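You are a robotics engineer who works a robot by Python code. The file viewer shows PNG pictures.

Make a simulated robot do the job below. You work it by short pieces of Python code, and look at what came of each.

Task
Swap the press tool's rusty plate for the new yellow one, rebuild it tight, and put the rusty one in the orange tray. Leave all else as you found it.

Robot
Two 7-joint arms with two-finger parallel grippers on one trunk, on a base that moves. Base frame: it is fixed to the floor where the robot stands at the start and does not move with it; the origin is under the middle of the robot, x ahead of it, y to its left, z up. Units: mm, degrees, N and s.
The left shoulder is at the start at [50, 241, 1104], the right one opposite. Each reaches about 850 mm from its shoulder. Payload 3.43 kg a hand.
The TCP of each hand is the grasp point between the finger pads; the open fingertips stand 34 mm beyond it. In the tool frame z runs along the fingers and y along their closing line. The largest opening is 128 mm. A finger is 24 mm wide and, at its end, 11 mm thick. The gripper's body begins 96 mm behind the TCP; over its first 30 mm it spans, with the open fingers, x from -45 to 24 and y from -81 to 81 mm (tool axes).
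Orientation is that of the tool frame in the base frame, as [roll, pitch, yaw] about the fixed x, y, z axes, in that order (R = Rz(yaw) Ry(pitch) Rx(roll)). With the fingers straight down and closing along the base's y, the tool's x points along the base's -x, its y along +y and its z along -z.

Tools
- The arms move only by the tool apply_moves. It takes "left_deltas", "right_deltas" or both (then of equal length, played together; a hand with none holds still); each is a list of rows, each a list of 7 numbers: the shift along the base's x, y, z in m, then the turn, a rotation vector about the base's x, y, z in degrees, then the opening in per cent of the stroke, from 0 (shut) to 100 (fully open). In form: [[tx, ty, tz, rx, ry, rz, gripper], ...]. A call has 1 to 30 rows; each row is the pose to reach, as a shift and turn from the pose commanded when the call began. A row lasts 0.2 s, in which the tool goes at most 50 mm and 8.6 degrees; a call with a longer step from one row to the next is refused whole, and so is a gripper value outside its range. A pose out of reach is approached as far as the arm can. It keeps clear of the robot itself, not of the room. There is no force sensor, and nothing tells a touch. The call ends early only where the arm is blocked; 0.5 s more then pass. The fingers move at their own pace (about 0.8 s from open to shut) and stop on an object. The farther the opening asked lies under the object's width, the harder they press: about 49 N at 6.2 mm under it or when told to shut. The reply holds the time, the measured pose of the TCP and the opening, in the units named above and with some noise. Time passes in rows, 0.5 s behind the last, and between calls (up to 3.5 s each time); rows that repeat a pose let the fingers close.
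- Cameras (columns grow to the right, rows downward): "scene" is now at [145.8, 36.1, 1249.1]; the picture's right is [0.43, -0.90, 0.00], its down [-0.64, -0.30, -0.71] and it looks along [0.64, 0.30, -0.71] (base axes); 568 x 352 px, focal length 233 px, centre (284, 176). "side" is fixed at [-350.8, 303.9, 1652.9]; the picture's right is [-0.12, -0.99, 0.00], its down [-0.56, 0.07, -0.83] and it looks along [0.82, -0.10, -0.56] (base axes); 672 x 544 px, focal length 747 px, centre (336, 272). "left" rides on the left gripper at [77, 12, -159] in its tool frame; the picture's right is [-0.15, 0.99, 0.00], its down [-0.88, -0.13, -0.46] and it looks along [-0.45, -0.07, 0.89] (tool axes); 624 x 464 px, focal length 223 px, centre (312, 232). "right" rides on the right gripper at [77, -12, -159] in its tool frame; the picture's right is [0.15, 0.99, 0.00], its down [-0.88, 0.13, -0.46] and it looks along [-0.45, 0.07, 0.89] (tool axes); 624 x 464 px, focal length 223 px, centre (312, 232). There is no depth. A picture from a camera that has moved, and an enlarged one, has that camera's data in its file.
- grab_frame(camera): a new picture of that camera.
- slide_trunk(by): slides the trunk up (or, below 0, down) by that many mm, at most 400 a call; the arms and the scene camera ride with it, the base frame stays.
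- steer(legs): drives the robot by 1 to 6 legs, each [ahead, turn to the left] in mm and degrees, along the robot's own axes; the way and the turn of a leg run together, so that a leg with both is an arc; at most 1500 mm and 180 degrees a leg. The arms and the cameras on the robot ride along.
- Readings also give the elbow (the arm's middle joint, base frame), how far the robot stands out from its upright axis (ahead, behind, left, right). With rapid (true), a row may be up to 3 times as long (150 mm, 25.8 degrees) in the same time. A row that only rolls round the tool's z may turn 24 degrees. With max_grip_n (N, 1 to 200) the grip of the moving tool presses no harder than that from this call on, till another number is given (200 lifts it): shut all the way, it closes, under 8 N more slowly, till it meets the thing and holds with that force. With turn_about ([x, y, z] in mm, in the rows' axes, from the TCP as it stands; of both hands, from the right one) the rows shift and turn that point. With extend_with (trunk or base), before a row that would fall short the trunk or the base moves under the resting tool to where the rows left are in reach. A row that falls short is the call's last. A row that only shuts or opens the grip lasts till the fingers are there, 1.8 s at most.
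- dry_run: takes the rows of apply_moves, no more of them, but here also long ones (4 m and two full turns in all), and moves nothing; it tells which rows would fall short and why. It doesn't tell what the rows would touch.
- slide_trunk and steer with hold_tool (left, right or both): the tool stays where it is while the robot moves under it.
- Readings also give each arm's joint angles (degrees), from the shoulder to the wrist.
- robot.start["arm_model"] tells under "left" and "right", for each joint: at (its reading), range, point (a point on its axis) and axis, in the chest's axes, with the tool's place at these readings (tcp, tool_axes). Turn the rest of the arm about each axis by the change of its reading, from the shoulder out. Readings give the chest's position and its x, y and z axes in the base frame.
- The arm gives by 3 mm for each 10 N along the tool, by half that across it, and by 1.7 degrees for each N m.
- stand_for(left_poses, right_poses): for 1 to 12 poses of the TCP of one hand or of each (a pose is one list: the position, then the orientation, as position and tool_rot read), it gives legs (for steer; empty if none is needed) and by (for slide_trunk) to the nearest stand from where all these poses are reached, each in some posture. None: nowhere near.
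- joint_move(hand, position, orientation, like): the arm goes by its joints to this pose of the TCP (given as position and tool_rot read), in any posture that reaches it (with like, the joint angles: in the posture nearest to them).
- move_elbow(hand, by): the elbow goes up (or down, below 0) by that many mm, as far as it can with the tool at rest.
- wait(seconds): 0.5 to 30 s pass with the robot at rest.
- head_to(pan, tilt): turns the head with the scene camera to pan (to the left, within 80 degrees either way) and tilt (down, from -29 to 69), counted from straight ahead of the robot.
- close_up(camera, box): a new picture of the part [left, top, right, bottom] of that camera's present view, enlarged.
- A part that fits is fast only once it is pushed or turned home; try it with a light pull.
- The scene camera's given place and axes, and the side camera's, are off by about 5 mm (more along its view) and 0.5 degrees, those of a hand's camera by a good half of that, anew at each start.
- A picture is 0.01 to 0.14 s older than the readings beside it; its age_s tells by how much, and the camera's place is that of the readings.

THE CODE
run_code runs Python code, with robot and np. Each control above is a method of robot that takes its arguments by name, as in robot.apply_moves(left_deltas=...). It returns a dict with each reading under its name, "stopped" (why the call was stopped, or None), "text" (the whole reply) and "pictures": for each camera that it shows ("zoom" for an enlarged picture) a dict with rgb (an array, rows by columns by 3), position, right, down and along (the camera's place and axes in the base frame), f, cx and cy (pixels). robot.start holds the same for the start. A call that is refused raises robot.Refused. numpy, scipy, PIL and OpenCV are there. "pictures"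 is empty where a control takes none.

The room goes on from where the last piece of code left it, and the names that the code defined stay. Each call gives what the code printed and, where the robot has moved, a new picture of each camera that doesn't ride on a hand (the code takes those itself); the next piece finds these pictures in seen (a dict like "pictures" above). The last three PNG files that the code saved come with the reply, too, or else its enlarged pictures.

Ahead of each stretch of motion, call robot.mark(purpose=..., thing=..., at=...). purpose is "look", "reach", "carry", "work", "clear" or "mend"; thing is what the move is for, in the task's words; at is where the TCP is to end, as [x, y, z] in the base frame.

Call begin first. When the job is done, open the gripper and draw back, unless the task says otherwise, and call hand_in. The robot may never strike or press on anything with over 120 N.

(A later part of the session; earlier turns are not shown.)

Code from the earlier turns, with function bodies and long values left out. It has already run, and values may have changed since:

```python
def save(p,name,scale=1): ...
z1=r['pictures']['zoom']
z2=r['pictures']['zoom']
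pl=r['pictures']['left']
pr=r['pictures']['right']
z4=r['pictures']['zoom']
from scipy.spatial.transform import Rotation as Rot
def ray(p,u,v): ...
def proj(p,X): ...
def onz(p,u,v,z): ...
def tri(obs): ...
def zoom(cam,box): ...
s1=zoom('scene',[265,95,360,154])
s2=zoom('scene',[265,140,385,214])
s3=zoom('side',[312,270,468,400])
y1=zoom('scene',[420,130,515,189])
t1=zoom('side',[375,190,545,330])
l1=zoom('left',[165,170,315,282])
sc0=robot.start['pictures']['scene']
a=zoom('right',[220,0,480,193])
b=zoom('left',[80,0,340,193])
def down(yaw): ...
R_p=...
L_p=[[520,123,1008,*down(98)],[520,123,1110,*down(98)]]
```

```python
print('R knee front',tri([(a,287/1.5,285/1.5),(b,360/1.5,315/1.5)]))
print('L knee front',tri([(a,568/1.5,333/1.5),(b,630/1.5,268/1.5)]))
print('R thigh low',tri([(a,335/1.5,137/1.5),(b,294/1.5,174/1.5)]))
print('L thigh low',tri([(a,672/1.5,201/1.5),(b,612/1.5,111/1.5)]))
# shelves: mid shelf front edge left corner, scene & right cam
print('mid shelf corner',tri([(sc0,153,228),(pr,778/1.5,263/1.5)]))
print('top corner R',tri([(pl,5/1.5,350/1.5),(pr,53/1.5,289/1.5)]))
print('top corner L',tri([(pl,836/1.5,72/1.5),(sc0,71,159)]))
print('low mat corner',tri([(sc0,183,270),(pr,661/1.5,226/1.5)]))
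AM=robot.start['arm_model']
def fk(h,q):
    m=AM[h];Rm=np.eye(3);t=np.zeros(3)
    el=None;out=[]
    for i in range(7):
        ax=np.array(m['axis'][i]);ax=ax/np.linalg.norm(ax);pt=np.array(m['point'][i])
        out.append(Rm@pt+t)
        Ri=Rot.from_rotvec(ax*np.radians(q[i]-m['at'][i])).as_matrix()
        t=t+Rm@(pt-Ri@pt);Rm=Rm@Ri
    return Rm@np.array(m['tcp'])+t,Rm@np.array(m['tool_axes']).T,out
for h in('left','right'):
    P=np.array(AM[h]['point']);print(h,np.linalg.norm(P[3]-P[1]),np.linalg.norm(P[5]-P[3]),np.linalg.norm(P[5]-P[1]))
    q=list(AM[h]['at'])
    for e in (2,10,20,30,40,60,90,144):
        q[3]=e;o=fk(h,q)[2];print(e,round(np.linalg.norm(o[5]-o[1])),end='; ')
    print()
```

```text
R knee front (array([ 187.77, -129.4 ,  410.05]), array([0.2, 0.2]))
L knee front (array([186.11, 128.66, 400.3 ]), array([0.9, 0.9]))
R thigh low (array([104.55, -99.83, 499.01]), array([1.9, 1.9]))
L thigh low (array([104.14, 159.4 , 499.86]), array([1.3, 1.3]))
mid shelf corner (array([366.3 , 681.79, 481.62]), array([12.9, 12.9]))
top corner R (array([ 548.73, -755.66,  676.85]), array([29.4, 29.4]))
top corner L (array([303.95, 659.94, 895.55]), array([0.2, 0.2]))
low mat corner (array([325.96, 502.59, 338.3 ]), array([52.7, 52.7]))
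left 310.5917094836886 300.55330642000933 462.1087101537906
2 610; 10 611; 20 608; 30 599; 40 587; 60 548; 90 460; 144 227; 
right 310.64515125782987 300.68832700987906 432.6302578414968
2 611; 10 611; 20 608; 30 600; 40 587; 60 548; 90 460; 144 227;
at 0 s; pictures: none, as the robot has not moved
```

```python
np.set_printoptions(precision=4,suppress=True)
for i in range(4):
    r=robot.grab_frame(camera='left');p=r['pictures']['left'];print(p['position'],p['along'],p['age_s'],list(r.keys()))
print(r['text'])
from scipy.optimize import least_squares
def Rt(yaw): return Rot.from_euler('xyz',[180,0,yaw],degrees=True).as_matrix()
def ik(h,pos,yaw,base,q0):
    bx,by,bh,bz=base;Rb=Rot.from_euler('z',bh,degrees=True).as_matrix()
    p=Rb.T@(np.array(pos,float)-np.array([bx,by,bz]));Rd=Rb.T@Rt(yaw)
    rg=np.array(AM[h]['range']);mid=rg.mean(1);half=(rg[:,1]-rg[:,0])/2
    def f(q):
        t,Rm,_=fk(h,q)
        return np.r_[t-p,200*Rot.from_matrix(Rm@Rd.T).as_rotvec(),0.003*(q-q0),0.6*((q-mid)/half)**5]
    s=least_squares(f,np.clip(q0,rg[:,0]+.1,rg[:,1]-.1),bounds=(rg[:,0],rg[:,1]))
    o=fk(h,s.x)[2]
    return s.x,np.linalg.norm(s.fun[:6]),Rb@o[3]+[bx,by,bz]
np.set_printoptions(precision=0,suppress=True)
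for base in [(110,10,10,1194),(150,15,12,1194)]:
    print(base)
    q=np.array(AM['right']['at'])
    for pos,yaw in [([420,0,1150],150),([499,163,977],119),([499,163,977],25),([499,163,1060],72),([541,85,977],25),([541,85,977],119),([520,123,967],98),([520,123,1070],98),([620,-60,925],98),([695,-162,1000],0),([695,-162,924],-95),([760,-100,1000],0),([830,-30,930],98)]:
        q,e,el=ik('right',pos,yaw,base,q);print(' R',pos,yaw,q,round(e,1),el)
    for yw in (98,278):
      q=np.array(AM['left']['at'])
      for pos,yaw in [([520,123,1120],yw),([520,123,1008],yw),([350,340,1130],yw),([500,420,1270],yw)]:
        q,e,el=ik('left',pos,yaw,base,q);print(' L',pos,yaw,q,round(e,1),el)
```

```text
[ 342.1  298.5 1301.1] [ 0.4509 -0.0652 -0.8902] 0.108 ['stopped', 'text', 'taken', 'pictures']
[ 342.1  298.5 1301.1] [ 0.4509 -0.0652 -0.8902] 0.108 ['stopped', 'text', 'taken', 'pictures']
[ 342.1  298.5 1301.1] [ 0.4509 -0.0652 -0.8902] 0.108 ['stopped', 'text', 'taken', 'pictures']
[ 342.1  298.5 1301.1] [ 0.4509 -0.0652 -0.8902] 0.108 ['stopped', 'text', 'taken', 'pictures']
taken
(110, 10, 10, 1194)
 R [420, 0, 1150] 150 [131.  27. -94. 114. -51.  89. -54.] 0.0 [ 437. -300. 1379.]
 R [499, 163, 977] 119 [ 104.   -3. -102.   83.  -75.   79.  -27.] 0.0 [ 492. -134. 1263.]
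 R [499, 163, 977] 25 [ 103.   -3. -102.   83.  -75.   80.   67.] 0.0 [ 493. -134. 1260.]
 R [499, 163, 1060] 72 [113.  -3. -99.  79. -66.  85.  17.] 0.0 [ 477. -136. 1312.]
 R [541, 85, 977] 25 [ 104.   11. -104.   91.  -76.   79.   61.] 0.0 [ 503. -208. 1266.]
 R [541, 85, 977] 119 [ 102.   12. -102.   91.  -78.   81.  -32.] 0.0 [ 505. -210. 1256.]
 R [520, 123, 967] 98 [ 101.    5. -102.   88.  -78.   80.   -7.] 0.0 [ 503. -173. 1252.]
 R [520, 123, 1070] 98 [ 116.    4. -101.   84.  -64.   85.  -12.] 0.0 [ 479. -174. 1324.]
 R [620, -60, 925] 98 [  96.   34. -104.   93.  -85.   79.  -30.] 0.0 [ 492. -326. 1217.]
 R [695, -162, 1000] 0 [ 104.   41. -105.   78.  -78.   87.   46.] 0.0 [ 471. -362. 1250.]
 R [695, -162, 924] -95 [  94.   41. -103.   78.  -85.   80.  141.] 0.0 [ 476. -362. 1208.]
 R [760, -100, 1000] 0 [  99.   21. -102.   48.  -78.   89.   36.] 0.0 [ 506. -261. 1237.]
 R [830, -30, 930] 98 [ 87.  -3. -83.   8. -98.  81. -77.] 29.7 [ 498. -130. 1179.]
 L [520, 123, 1120] 98 [-66. 147.  90. 106. 112. -86. -18.] 50.4 [ 335.  449. 1304.]
 L [520, 123, 1008] 98 [-66. 147.  72. 112. 106. -68. -17.] 51.7 [ 336.  450. 1298.]
 L [350, 340, 1130] 98 [-12. 118.  41. 128. 127. -92. -40.] 0.0 [ 118.  529. 1342.]
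 L [500, 420, 1270] 98 [ -31.  140.   51.   71.  129. -108.  -70.] 0.0 [ 222.  463. 1401.]
 L [520, 123, 1120] 278 [-66. 147.  90. 106. 112. -86. 162.] 50.4 [ 335.  449. 1304.]
 L [520, 123, 1008] 278 [-66. 147.  72. 112. 106. -68. 163.] 51.6 [ 336.  450. 1298.]
 L [350, 340, 1130] 278 [ -7. 121.  35. 129. 129. -89. 138.] 0.0 [ 109.  520. 1358.]
 L [500, 420, 1270] 278 [ -31.  141.   50.   71.  129. -108.  110.] 0.0 [ 221.  462. 1402.]
(150, 15, 12, 1194)
 R [420, 0, 1150] 150 [132.  29. -89. 122. -48.  88. -45.] 0.0 [ 482. -294. 1382.]
 R [499, 163, 977] 119 [ 106.    0. -102.   93.  -75.   77.  -18.] 0.0 [ 538. -129. 1273.]
 R [499, 163, 977] 25 [ 105.    0. -102.   93.  -75.   78.   76.] 0.0 [ 539. -129. 1271.]
 R [499, 163, 1060] 72 [115.   1. -98.  90. -65.  83.  26.] 0.0 [ 522. -136. 1322.]
 R [541, 85, 977] 25 [ 106.   15. -104.  102.  -77.   78.   70.] 0.0 [ 549. -209. 1273.]
 R [541, 85, 977] 119 [ 104.   16. -102.  102.  -79.   80.  -23.] 0.0 [ 552. -211. 1262.]
 R [520, 123, 967] 98 [ 103.    8. -102.   98.  -79.   79.    2.] 0.0 [ 550. -171. 1259.]
 R [520, 123, 1070] 98 [ 117.    8. -100.   94.  -63.   83.   -4.] 0.0 [ 525. -176. 1333.]
 R [620, -60, 925] 98 [  97.   40. -105.  105.  -88.   79.  -22.] 0.0 [ 530. -341. 1218.]
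 R [695, -162, 1000] 0 [ 106.   50. -105.   93.  -80.   87.   53.] 0.0 [ 498. -388. 1248.]
 R [695, -162, 924] -95 [  95.   51. -103.   93.  -87.   81.  149.] 0.0 [ 503. -389. 1208.]
 R [760, -100, 1000] 0 [ 102.   33. -103.   69.  -79.   88.   47.] 0.0 [ 541. -305. 1245.]
 R [830, -30, 930] 98 [ 88.   3. -97.  18. -84.  86. -72.] 0.0 [ 552. -145. 1183.]
 L [520, 123, 1120] 98 [-64. 147.  90. 111. 115. -84. -15.] 50.2 [ 355.  461. 1313.]
 L [520, 123, 1008] 98 [-66. 147.  74. 118. 106. -68. -13.] 51.7 [ 361.  462. 1299.]
 L [350, 340, 1130] 98 [ -7. 115.  41. 134. 130. -93. -38.] 0.0 [ 125.  537. 1336.]
 L [500, 420, 1270] 98 [ -26.  138.   49.   79.  131. -107.  -68.] 0.0 [ 222.  476. 1406.]
 L [520, 123, 1120] 278 [-64. 147.  90. 111. 115. -84. 165.] 50.2 [ 355.  461. 1313.]
 L [520, 123, 1008] 278 [-66. 147.  74. 118. 106. -68. 167.] 51.6 [ 361.  462. 1299.]
 L [350, 340, 1130] 278 [ -1. 120.  32. 134. 132. -89. 139.] 0.0 [ 112.  524. 1356.]
 L [500, 420, 1270] 278 [ -25.  139.   48.   79.  131. -107.  112.] 0.0 [ 221.  475. 1407.]
at 0 s; pictures: none, as the robot has not moved
```

```python
for base in [(120,-8,-8,1194),(130,-12,-12,1194),(150,-15,-12,1194),(150,-10,-8,1164)]:
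    print(base)
    q=np.array(AM['right']['at'])
    for pos,yaw in [([499,163,977],119),([499,163,977],25),([499,163,1060],72),([541,85,977],25),([520,123,1070],98),([695,-162,1000],0),([695,-162,924],-95)]:
        q,e,el=ik('right',pos,yaw,base,q);print(' R',pos,yaw,q,round(e,1),el)
    for yw in (98,):
      q=np.array(AM['left']['at'])
      for pos,yaw in [([520,123,1120],yw),([520,123,1008],yw),([400,340,1130],yw),([500,420,1270],yw)]:
        q,e,el=ik('left',pos,yaw,base,q);print(' L',pos,yaw,q,round(e,1),el)
# other branch for the left arm
base=(0,0,0,1194)
for q0 in ([110,15,100,95,70,-80,0],[110,15,-100,95,110,-80,0],[110,15,-100,95,-70,80,0]):
    q,e,el=ik('left',[423,40,1200],88,base,np.array(q0,float));print(q,e,el)
    qa=np.array(AM['left']['at'])
    print([ (fk('left',qa+(q-qa)*s)[0]+[0,0,1194]).round() for s in np.linspace(0,1,7)])
```

```text
(120, -8, -8, 1194)
 R [499, 163, 977] 119 [ 94. -23. -90.  66. -87.  87. -37.] 15.5 [ 430. -154. 1211.]
 R [499, 163, 977] 25 [ 94. -23. -90.  66. -87.  87.  56.] 15.5 [ 430. -154. 1211.]
 R [499, 163, 1060] 72 [109. -23. -90.  64. -72.  87.   7.] 16.6 [ 416. -152. 1283.]
 R [541, 85, 977] 25 [ 98. -15. -96.  68. -79.  85.  49.] 0.0 [ 439. -197. 1234.]
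 R [520, 123, 1070] 98 [111. -22. -93.  60. -68.  91. -25.] 0.0 [ 414. -158. 1294.]
 R [695, -162, 1000] 0 [ 101.    7. -105.   51.  -73.   87.   34.] 0.0 [ 436. -314. 1247.]
 R [695, -162, 924] -95 [  92.    7. -103.   51.  -80.   81.  130.] 0.0 [ 440. -316. 1201.]
 L [520, 123, 1120] 98 [-42. 137.  64. 113. 124. -86. -13.] 0.0 [ 396.  397. 1365.]
 L [520, 123, 1008] 98 [-50. 138.  54. 121. 112. -70.  -8.] 0.0 [ 422.  391. 1338.]
 L [400, 340, 1130] 98 [ 40. 126. -16. 132. 129. -92. -49.] 0.0 [ 141.  490. 1341.]
 L [500, 420, 1270] 98 [  10.  133.    5.   86.  133. -106.  -73.] 0.0 [ 217.  448. 1409.]
(130, -12, -12, 1194)
 R [499, 163, 977] 119 [ 94. -23. -90.  71. -87.  83. -37.] 31.6 [ 429. -179. 1211.]
 R [499, 163, 977] 25 [ 94. -23. -90.  71. -87.  83.  57.] 31.7 [ 429. -179. 1211.]
 R [499, 163, 1060] 72 [110. -23. -90.  68. -70.  83.   7.] 31.8 [ 413. -176. 1290.]
 R [541, 85, 977] 25 [ 97. -20. -95.  65. -81.  86.  47.] 0.0 [ 431. -194. 1228.]
 R [520, 123, 1070] 98 [110. -23. -90.  63. -70.  89. -24.] 11.2 [ 412. -176. 1290.]
 R [695, -162, 1000] 0 [ 100.    1. -103.   47.  -74.   88.   32.] 0.0 [ 432. -307. 1243.]
 R [695, -162, 924] -95 [  91.    1. -102.   47.  -81.   82.  128.] 0.0 [ 435. -309. 1197.]
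 L [520, 123, 1120] 98 [-35. 132.  58. 119. 125. -86. -11.] 0.0 [ 407.  401. 1366.]
 L [520, 123, 1008] 98 [-44. 132.  48. 127. 111. -70.  -6.] 0.0 [ 434.  394. 1342.]
 L [400, 340, 1130] 98 [ 54. 130. -27. 134. 130. -96. -51.] 0.0 [ 138.  481. 1322.]
 L [500, 420, 1270] 98 [  21.  135.   -5.   89.  133. -107.  -74.] 0.0 [ 219.  443. 1403.]
(150, -15, -12, 1194)
 R [499, 163, 977] 119 [ 94. -23. -90.  75. -87.  83. -33.] 31.3 [ 449. -182. 1213.]
 R [499, 163, 977] 25 [ 94. -23. -90.  75. -87.  83.  61.] 31.4 [ 449. -182. 1213.]
 R [499, 163, 1060] 72 [112. -23. -90.  72. -69.  82.  10.] 30.9 [ 430. -178. 1296.]
 R [541, 85, 977] 25 [ 98. -19. -95.  70. -80.  86.  51.] 0.0 [ 451. -201. 1232.]
 R [520, 123, 1070] 98 [112. -23. -90.  66. -69.  88. -21.] 9.0 [ 430. -178. 1296.]
 R [695, -162, 1000] 0 [ 102.    5. -104.   56.  -73.   86.   38.] 0.0 [ 446. -330. 1252.]
 R [695, -162, 924] -95 [  93.    5. -104.   56.  -80.   81.  134.] 0.0 [ 451. -332. 1206.]
 L [520, 123, 1120] 98 [-33. 130.  58. 123. 127. -86.  -9.] 0.0 [ 418.  406. 1366.]
 L [520, 123, 1008] 98 [-43. 131.  48. 131. 111. -69.  -3.] 0.0 [ 447.  397. 1343.]
 L [400, 340, 1130] 98 [ 60. 132. -30. 137. 131. -98. -52.] 0.0 [ 138.  476. 1310.]
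 L [500, 420, 1270] 98 [  26.  135.   -8.   92.  133. -108.  -75.] 0.0 [ 220.  442. 1399.]
(150, -10, -8, 1164)
 R [499, 163, 977] 119 [100. -23. -90.  71. -80.  86. -33.] 13.4 [ 456. -156. 1213.]
 R [499, 163, 977] 25 [100. -23. -90.  71. -80.  86.  61.] 13.5 [ 456. -156. 1213.]
 R [499, 163, 1060] 72 [116. -23. -90.  66. -64.  87.  10.] 14.1 [ 433. -152. 1285.]
 R [541, 85, 977] 25 [105. -14. -97.  75. -73.  84.  54.] 0.0 [ 463. -204. 1238.]
 R [520, 123, 1070] 98 [118. -21. -93.  64. -61.  90. -22.] 0.0 [ 432. -164. 1295.]
 R [695, -162, 1000] 0 [ 107.   12. -107.   63.  -69.   86.   40.] 0.0 [ 453. -340. 1248.]
 R [695, -162, 924] -95 [  99.   12. -107.   64.  -76.   80.  137.] 0.0 [ 461. -345. 1205.]
 L [520, 123, 1120] 98 [-37. 136.  66. 116. 129. -90. -11.] 0.0 [ 409.  402. 1346.]
 L [520, 123, 1008] 98 [-46. 135.  57. 126. 116. -74.  -6.] 0.0 [ 434.  401. 1319.]
 L [400, 340, 1130] 98 [ 47. 129. -15. 131. 135. -99. -50.] 0.0 [ 142.  482. 1307.]
 L [500, 420, 1270] 98 [  15.  136.    3.   85.  136. -111.  -75.] 0.0 [ 225.  438. 1387.]
[ 162.  -23.  147.  127. -101.  -81.  172.] 235.7844429686201 [ 157.  130. 1464.]
[array([ 419.,  288., 1233.]), array([ 364.,  443., 1481.]), array([  95.,  660., 1558.]), array([ -29.,  827., 1259.]), array([251., 736., 988.]), array([ 491.,  408., 1056.]), array([ 404.,  168., 1142.])]
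[ 130.   15. -100.   82.  128.  -97.  -27.] 0.0013215214250182083 [ 284.  302. 1388.]
[array([ 419.,  288., 1233.]), array([ 382.,  425., 1242.]), array([ 378.,  454., 1181.]), array([ 425.,  368., 1142.]), array([ 456.,  222., 1161.]), array([ 438.,   93., 1188.]), array([ 423.,   40., 1200.])]
[ 141.   12. -116.   81.  -40.   89.  145.] 0.001253436280528285 [ 251.  286. 1427.]
[array([ 419.,  288., 1233.]), array([ 501.,  528., 1295.]), array([ 545.,  654., 1303.]), array([ 636.,  532., 1351.]), array([ 606.,  202., 1434.]), array([ 439.,  -46., 1331.]), array([ 423.,   40., 1200.])]
at 0 s; pictures: none, as the robot has not moved
```

```python
def Rz(a): return Rot.from_euler('z',a,degrees=True).as_matrix()
def ikR(h,pos,Rd0,base,q0):
    bx,by,bh,bz=base;Rb=Rz(bh)
    p=Rb.T@(np.array(pos,float)-np.array([bx,by,bz]));Rd=Rb.T@Rd0
    rg=np.array(AM[h]['range']);mid=rg.mean(1);half=(rg[:,1]-rg[:,0])/2
    def f(q):
        t,Rm,_=fk(h,q)
        return np.r_[t-p,200*Rot.from_matrix(Rm@Rd.T).as_rotvec(),0.003*(q-q0),0.6*((q-mid)/half)**5]
    s=least_squares(f,np.clip(q0,rg[:,0]+.1,rg[:,1]-.1),bounds=(rg[:,0],rg[:,1]))
    o=fk(h,s.x)[2]
    return s.x,np.linalg.norm(s.fun[:6]),Rb@o[3]+[bx,by,bz]
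def lean(yaw,t,axis_az=8):
    ax=np.array([np.cos(np.radians(axis_az)),np.sin(np.radians(axis_az)),0])
    return Rot.from_rotvec(-ax*np.radians(t)).as_matrix()@Rt(yaw)
print(lean(98,22)[:,2]*100)
for base in [(130,3,2,1194),(130,5,4,1184),(145,5,3,1174)]:
    print(base)
    q=np.array(AM['right']['at'])
    for pos,yaw in [([499,163,977],119),([499,163,977],25),([499,163,1060],72),([541,85,977],25),([520,123,1070],98),([695,-162,1000],0),([695,-162,924],-95)]:
        q,e,el=ik('right',pos,yaw,base,q);print(' R',pos,yaw,q,round(e,1),el)
    for t in (20,25):
      q=np.array(AM['left']['at'])
      for pos in [[520,123,1120],[520,123,1000],[380,340,1130],[500,380,1270]]:
        q,e,el=ikR('left',pos,lean(98,t),base,q);print(' L',t,pos,q,round(e,1),el)
```

```text
[  5. -37. -93.]
(130, 3, 2, 1194)
 R [499, 163, 977] 119 [ 98. -13. -95.  76. -81.  85. -29.] 0.0 [ 480. -136. 1234.]
 R [499, 163, 977] 25 [ 99. -13. -96.  76. -79.  84.  65.] 0.0 [ 479. -136. 1240.]
 R [499, 163, 1060] 72 [111. -13. -95.  72. -67.  87.  14.] 0.0 [ 462. -135. 1301.]
 R [541, 85, 977] 25 [ 103.    0. -102.   85.  -76.   80.   59.] 0.0 [ 490. -207. 1261.]
 R [520, 123, 1070] 98 [114.  -6. -97.  77. -65.  87. -15.] 0.0 [ 467. -173. 1315.]
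 R [695, -162, 1000] 0 [ 104.   28. -106.   73.  -75.   85.   44.] 0.0 [ 467. -357. 1258.]
 R [695, -162, 924] -95 [  95.   29. -105.   73.  -82.   79.  140.] 0.0 [ 473. -358. 1213.]
 L 20 [520, 123, 1120] [-46. 136.  66. 113. 129. -68. -25.] 0.0 [ 341.  452. 1352.]
 L 20 [520, 123, 1000] [-53. 139.  52. 120. 117. -49. -23.] 0.0 [ 367.  445. 1329.]
 L 20 [380, 340, 1130] [ 41. 116. -18. 127. 138. -86. -58.] 0.0 [  91.  524. 1306.]
 L 20 [500, 380, 1270] [ -10.  126.   32.   83.  144. -103.  -66.] 0.0 [ 213.  493. 1378.]
 L 25 [520, 123, 1120] [-45. 133.  63. 115. 131. -63. -28.] 0.0 [ 330.  465. 1347.]
 L 25 [520, 123, 1000] [-52. 136.  49. 121. 120. -44. -28.] 0.0 [ 357.  456. 1328.]
 L 25 [380, 340, 1130] [ 46. 116. -25. 126. 140. -85. -61.] 0.0 [  82.  525. 1297.]
 L 25 [500, 380, 1270] [ -10.  123.   32.   82.  146. -103.  -67.] 0.0 [ 211.  501. 1366.]
(130, 5, 4, 1184)
 R [499, 163, 977] 119 [100. -10. -96.  78. -78.  85. -27.] 0.0 [ 488. -137. 1236.]
 R [499, 163, 977] 25 [102. -11. -97.  78. -76.  83.  66.] 0.0 [ 486. -136. 1244.]
 R [499, 163, 1060] 72 [114. -11. -95.  74. -65.  87.  15.] 0.0 [ 467. -136. 1302.]
 R [541, 85, 977] 25 [ 105.    3. -103.   87.  -74.   79.   60.] 0.0 [ 496. -208. 1262.]
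 R [520, 123, 1070] 98 [116.  -4. -98.  79. -63.  86. -14.] 0.0 [ 472. -174. 1315.]
 R [695, -162, 1000] 0 [ 106.   32. -107.   76.  -75.   85.   45.] 0.0 [ 470. -361. 1255.]
 R [695, -162, 924] -95 [  97.   32. -106.   76.  -82.   80.  142.] 0.0 [ 477. -363. 1210.]
 L 20 [520, 123, 1120] [-48. 139.  69. 110. 130. -69. -25.] 0.0 [ 338.  450. 1344.]
 L 20 [520, 123, 1000] [-55. 141.  56. 117. 118. -51. -24.] 0.0 [ 362.  446. 1319.]
 L 20 [380, 340, 1130] [ 33. 112.  -8. 125. 138. -88. -55.] 0.0 [  97.  533. 1291.]
 L 20 [500, 380, 1270] [ -16.  128.   38.   79.  144. -104.  -66.] 0.0 [ 215.  491. 1372.]
 L 25 [520, 123, 1120] [-47. 136.  66. 112. 132. -65. -28.] 0.0 [ 326.  463. 1339.]
 L 25 [520, 123, 1000] [-53. 138.  52. 119. 122. -46. -29.] 0.0 [ 351.  457. 1318.]
 L 25 [380, 340, 1130] [ 39. 112. -16. 124. 140. -87. -59.] 0.0 [  87.  533. 1284.]
 L 25 [500, 380, 1270] [ -16.  125.   39.   79.  146. -104.  -66.] 0.0 [ 213.  500. 1360.]
(145, 5, 3, 1174)
 R [499, 163, 977] 119 [102. -11. -95.  80. -77.  85. -26.] 0.0 [ 496. -137. 1236.]
 R [499, 163, 977] 25 [104. -12. -97.  80. -75.  83.  68.] 0.0 [ 494. -136. 1244.]
 R [499, 163, 1060] 72 [116. -12. -95.  76. -63.  87.  17.] 0.0 [ 474. -137. 1302.]
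 R [541, 85, 977] 25 [ 107.    2. -102.   89.  -72.   79.   62.] 0.0 [ 504. -209. 1263.]
 R [520, 123, 1070] 98 [118.  -5. -97.  80. -61.  87. -13.] 0.0 [ 478. -175. 1314.]
 R [695, -162, 1000] 0 [ 108.   32. -108.   79.  -73.   86.   47.] 0.0 [ 476. -367. 1253.]
 R [695, -162, 924] -95 [  99.   33. -107.   80.  -80.   80.  143.] 0.0 [ 484. -370. 1210.]
 L 20 [520, 123, 1120] [-45. 137.  69. 113. 131. -70. -23.] 0.0 [ 346.  456. 1337.]
 L 20 [520, 123, 1000] [-52. 138.  55. 122. 119. -52. -21.] 0.0 [ 369.  452. 1315.]
 L 20 [380, 340, 1130] [ 42. 116. -14. 127. 141. -90. -56.] 0.0 [  96.  526. 1284.]
 L 20 [500, 380, 1270] [  -9.  127.   33.   81.  146. -105.  -66.] 0.0 [ 218.  491. 1365.]
 L 25 [520, 123, 1120] [-44. 134.  67. 115. 133. -66. -26.] 0.0 [ 335.  469. 1331.]
 L 25 [520, 123, 1000] [-50. 136.  52. 123. 121. -46. -26.] 0.0 [ 358.  463. 1314.]
 L 25 [380, 340, 1130] [ 47. 116. -22. 126. 143. -89. -59.] 0.0 [  87.  527. 1274.]
 L 25 [500, 380, 1270] [ -10.  124.   34.   81.  148. -105.  -66.] 0.0 [ 216.  500. 1353.]
at 0 s; pictures: none, as the robot has not moved
```

```python
np.set_printoptions(precision=2,suppress=True)
r1=zoom('right',[330,215,470,319]); c1=zoom('side',[120,120,232,211]); c2=zoom('left',[400,150,504,227])
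save(r1,'a.png',2);save(c1,'b.png',1);save(c2,'c.png',1)
import pickle
pickle.dump(dict(s1=s1,s2=s2,s3=s3,l1=l1,y1=y1,t1=t1,r1=r1,z1=z1,z2=z2,z4=z4),open('ref0.pkl','wb'))
```

```text
at 0 s; pictures: a.png, b.png, c.png
```

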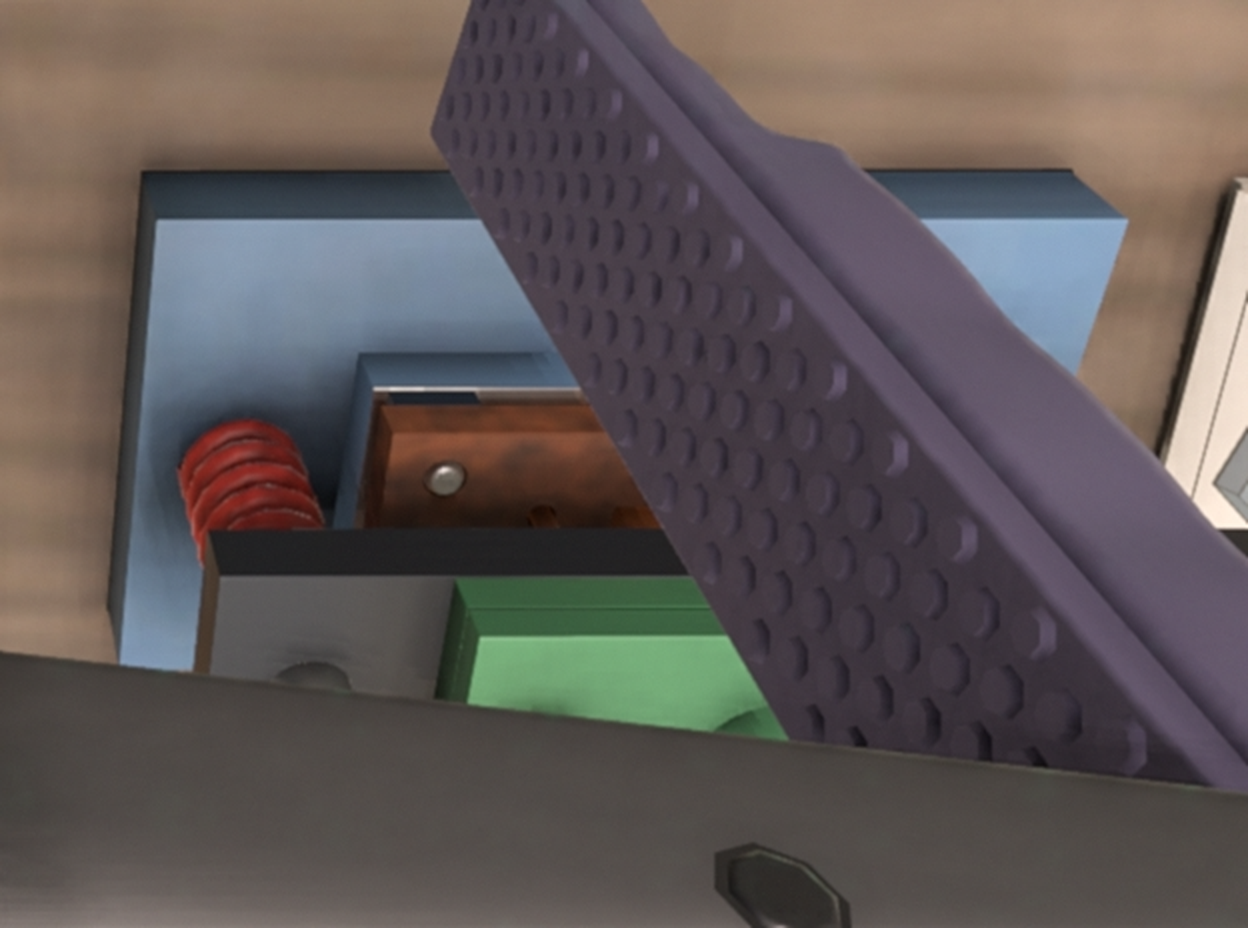

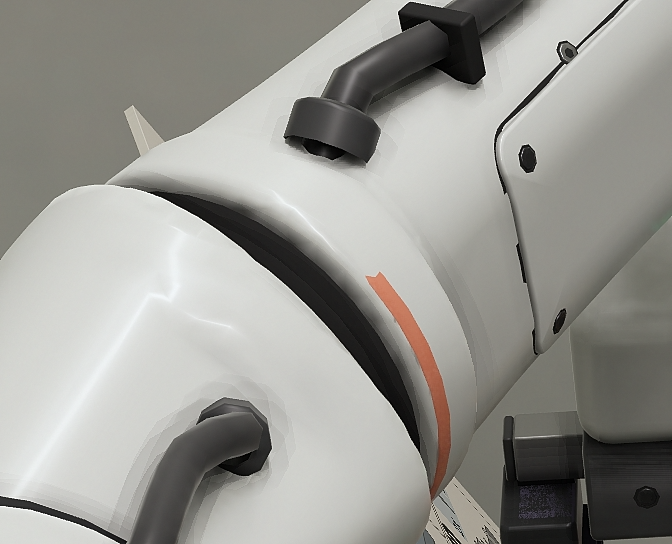

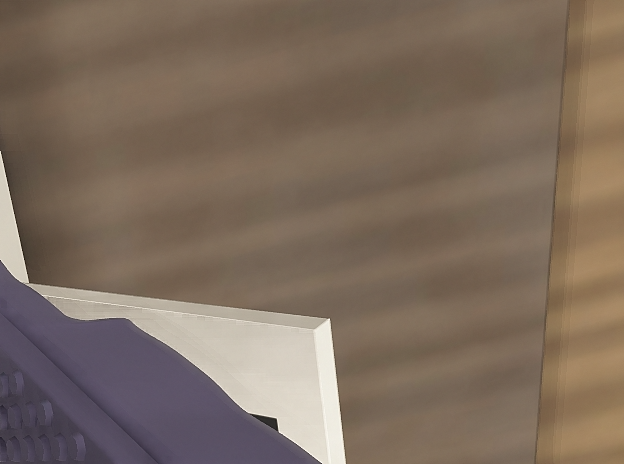

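```python
print('card far top',onz(c1,128,107,1157), tri([(z1,124,65),(c2,330,319)]))
def show(r,keys=('clock','left_position','left_tool_rot','left_finger_gap','left_joint angles','right_position','right_tool_rot','right_finger_gap','right_joint angles','robot x, y, heading','chest position','stands out')):
    print('stopped:',r['stopped'])
    for k in keys:
        if k in r: print(' ',k,r[k])
robot.mark(purpose='reach',thing='press tool',at=[536,315,1232])
r=robot.slide_trunk(by=90); show(r)
r=robot.steer(legs=[[130,3]]); show(r)
r=robot.head_to(pan=3,tilt=52); show(r); last=r
print(r['text'])
```

```text
card far top [ 793.01  482.25 1157.  ] (array([ 409.66,  385.77, 1156.61]), array([3.2, 3.2]))
stopped: None
  clock 1.7
  left_position [418.6, 288.8, 1231.5]
  left_tool_rot [-180.0, 0.0, -179.9]
  left_finger_gap 128.2
  left_joint angles [-23.0, 139.8, 43.5, 89.3, 135.1, -97.7, 31.6]
  right_position [366.5, -65.8, 1193.6]
  right_tool_rot [-180.0, 0.0, 179.9]
  right_finger_gap 128.0
  right_joint angles [108.5, 20.3, -67.2, 97.4, -66.9, 115.2, -94.1]
  robot x, y, heading [-3.3, 0.8, 0.0]
  chest position [0.1, 0.4, 1193.3]
  stands out [465.0, 280.0, 505.0, 397.0]
stopped: None
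  clock 3.2
  left_position [532.5, 312.6, 1233.4]
  left_tool_rot [-179.9, 0.0, -177.0]
  left_finger_gap 128.2
  left_joint angles [-22.9, 139.9, 43.5, 89.3, 135.1, -97.7, 31.6]
  right_position [499.9, -43.1, 1195.0]
  right_tool_rot [180.0, 0.0, -177.0]
  right_finger_gap 128.0
  right_joint angles [108.5, 20.3, -67.2, 97.3, -66.9, 115.2, -94.1]
  robot x, y, heading [128.4, 3.4, 3.1]
  chest position [129.2, 3.5, 1194.1]
  stands out [466.0, 280.0, 505.0, 396.0]
stopped: None
  clock 4.5
  left_position [532.5, 312.6, 1233.8]
  left_tool_rot [-180.0, 0.1, -176.9]
  left_finger_gap 128.2
  left_joint angles [-22.9, 139.8, 43.5, 89.2, 135.1, -97.8, 31.6]
  right_position [499.9, -43.3, 1195.3]
  right_tool_rot [180.0, 0.0, -177.0]
  right_finger_gap 128.0
  right_joint angles [108.5, 20.3, -67.2, 97.3, -66.9, 115.3, -94.1]
  robot x, y, heading [130.5, 0.8, 3.0]
  chest position [129.2, 3.4, 1194.1]
  stands out [465.0, 280.0, 505.0, 397.0]
clock: 4.5
left_position: [532.5, 312.6, 1233.8]
left_tool_rot: [-180.0, 0.1, -176.9]
left_finger_gap: 128.2
left_joint angles: [-22.9, 139.8, 43.5, 89.2, 135.1, -97.8, 31.6]
left_elbow: [266.6, 441.4, 1413.8]
right_position: [499.9, -43.3, 1195.3]
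right_tool_rot: [180.0, 0.0, -177.0]
right_finger_gap: 128.0
right_joint angles: [108.5, 20.3, -67.2, 97.3, -66.9, 115.3, -94.1]
right_elbow: [475.3, -311.3, 1295.4]
trunk travel left (down, up): [-365.0, 37.0]
robot x, y, heading: [130.5, 0.8, 3.0]
stands out: [465.0, 280.0, 505.0, 397.0]
chest position: [129.2, 3.4, 1194.1]
chest axes: [[0.9986, 0.0524, 0.0], [-0.0524, 0.9986, 0.0], [0.0, 0.0, 1.0]]
head pan, tilt: [3.0, 52.1]
at 5 s; pictures: scene, side
```

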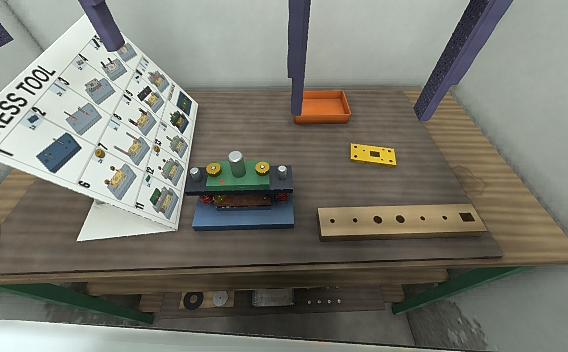

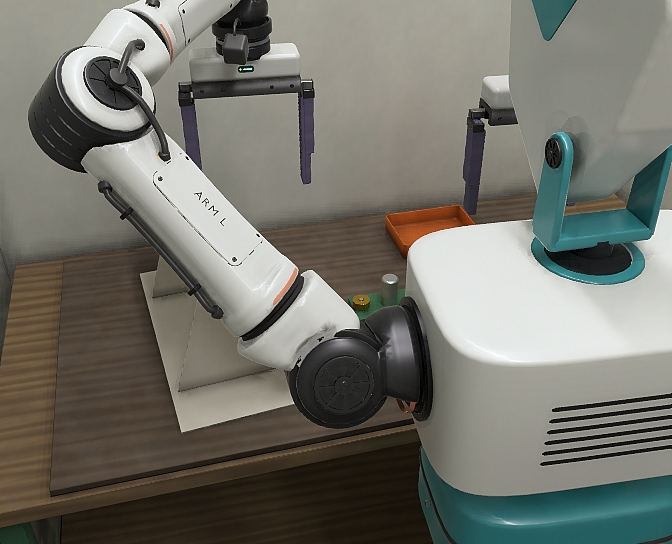

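```python
k1=zoom('scene',[70,35,200,116]); k2=zoom('scene',[105,70,205,132])
s4=zoom('scene',[172,145,312,232])
save(k1,'a.png',2);save(k2,'b.png',2);save(s4,'c.png',2.4)
print({k:v for k,v in s4.items() if k!='rgb'})
```

```text
{'position': array([ 276.5,   14.8, 1328.5]), 'right': array([ 0.1 , -0.99,  0.  ]), 'down': array([-0.78, -0.08, -0.61]), 'along': array([ 0.61,  0.06, -0.79]), 'f': 941.6, 'cx': 453.9, 'cy': 125.4, 'age_s': 0.122}
at 5 s; pictures: a.png, b.png, c.png
```

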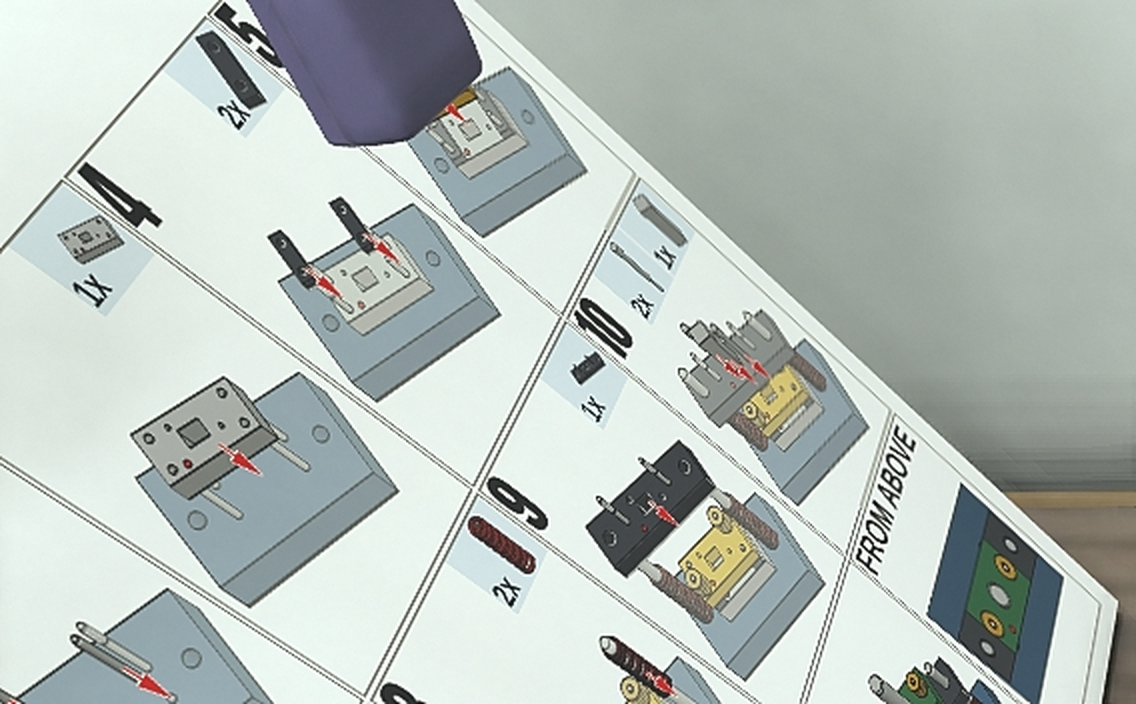

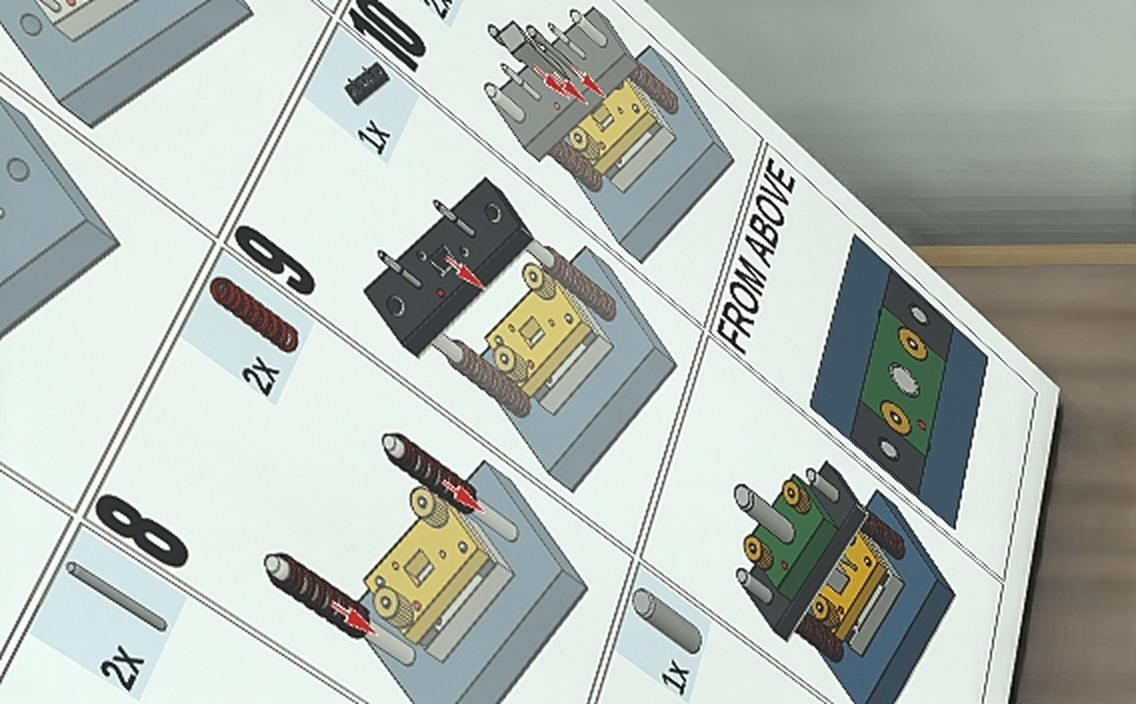

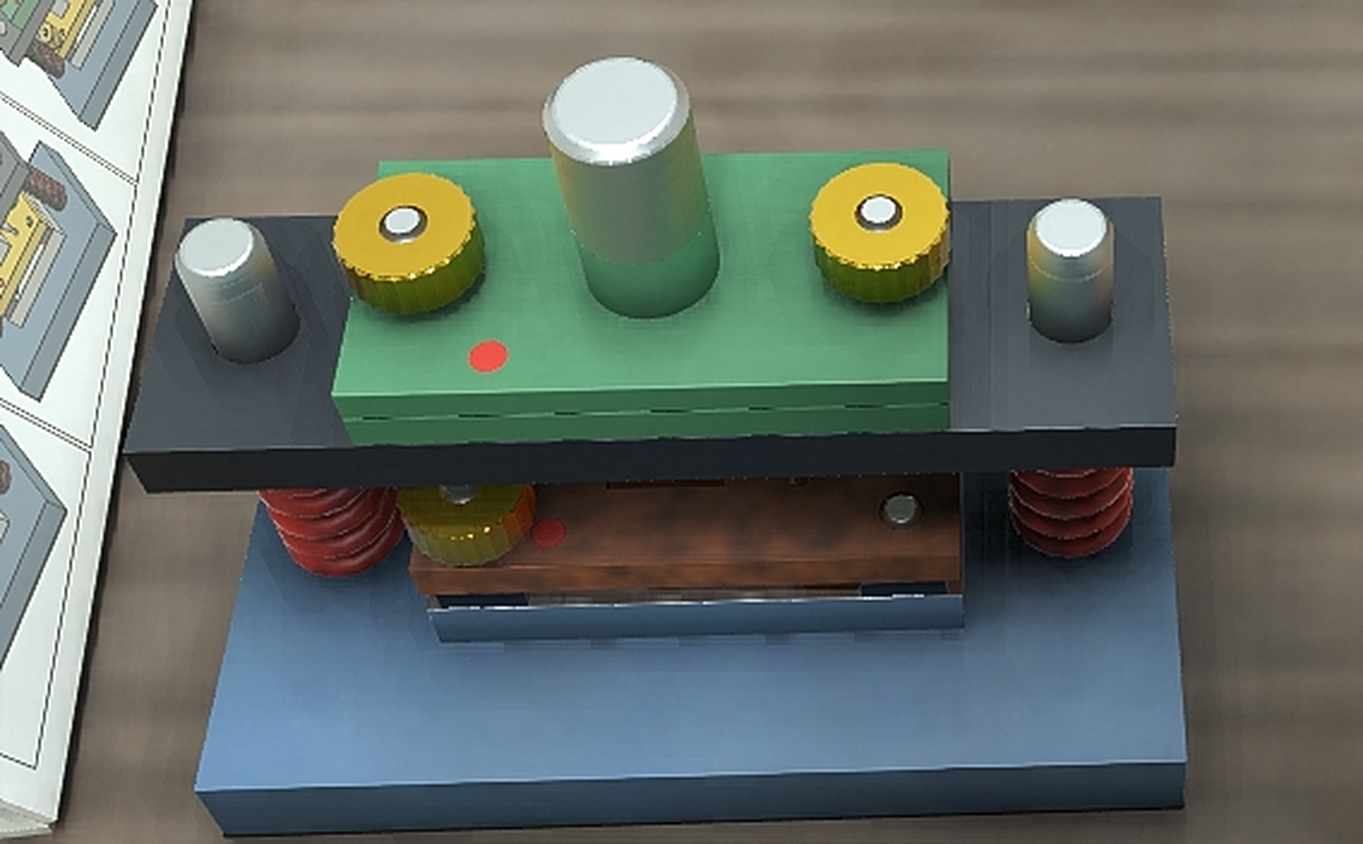

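```python
pl2=robot.grab_frame(camera='left')['pictures']['left']; pr2=robot.grab_frame(camera='right')['pictures']['right']
C0=np.array([520,123,950.])
def zoom_at(cam,X,w,p=None):
    if p is None: p=robot.grab_frame(camera=cam)['pictures'][cam]
    H,W=p['rgb'].shape[:2];u,v=proj(p,X);h=w*H/W
    l=int(round(min(max(u-w/2,0),W-w)));t=int(round(min(max(v-h/2,0),H-h)))
    return zoom(cam,[l,t,l+w,t+int(round(h))])
l2=zoom_at('left',C0,150,pl2); r2=zoom_at('right',C0,160,pr2)
y2=zoom_at('scene',[700,-165,898],95)
save(l2,'a.png',2);save(r2,'b.png',2);save(y2,'c.png',2)
```

```text
at 5 s; pictures: a.png, b.png, c.png
```

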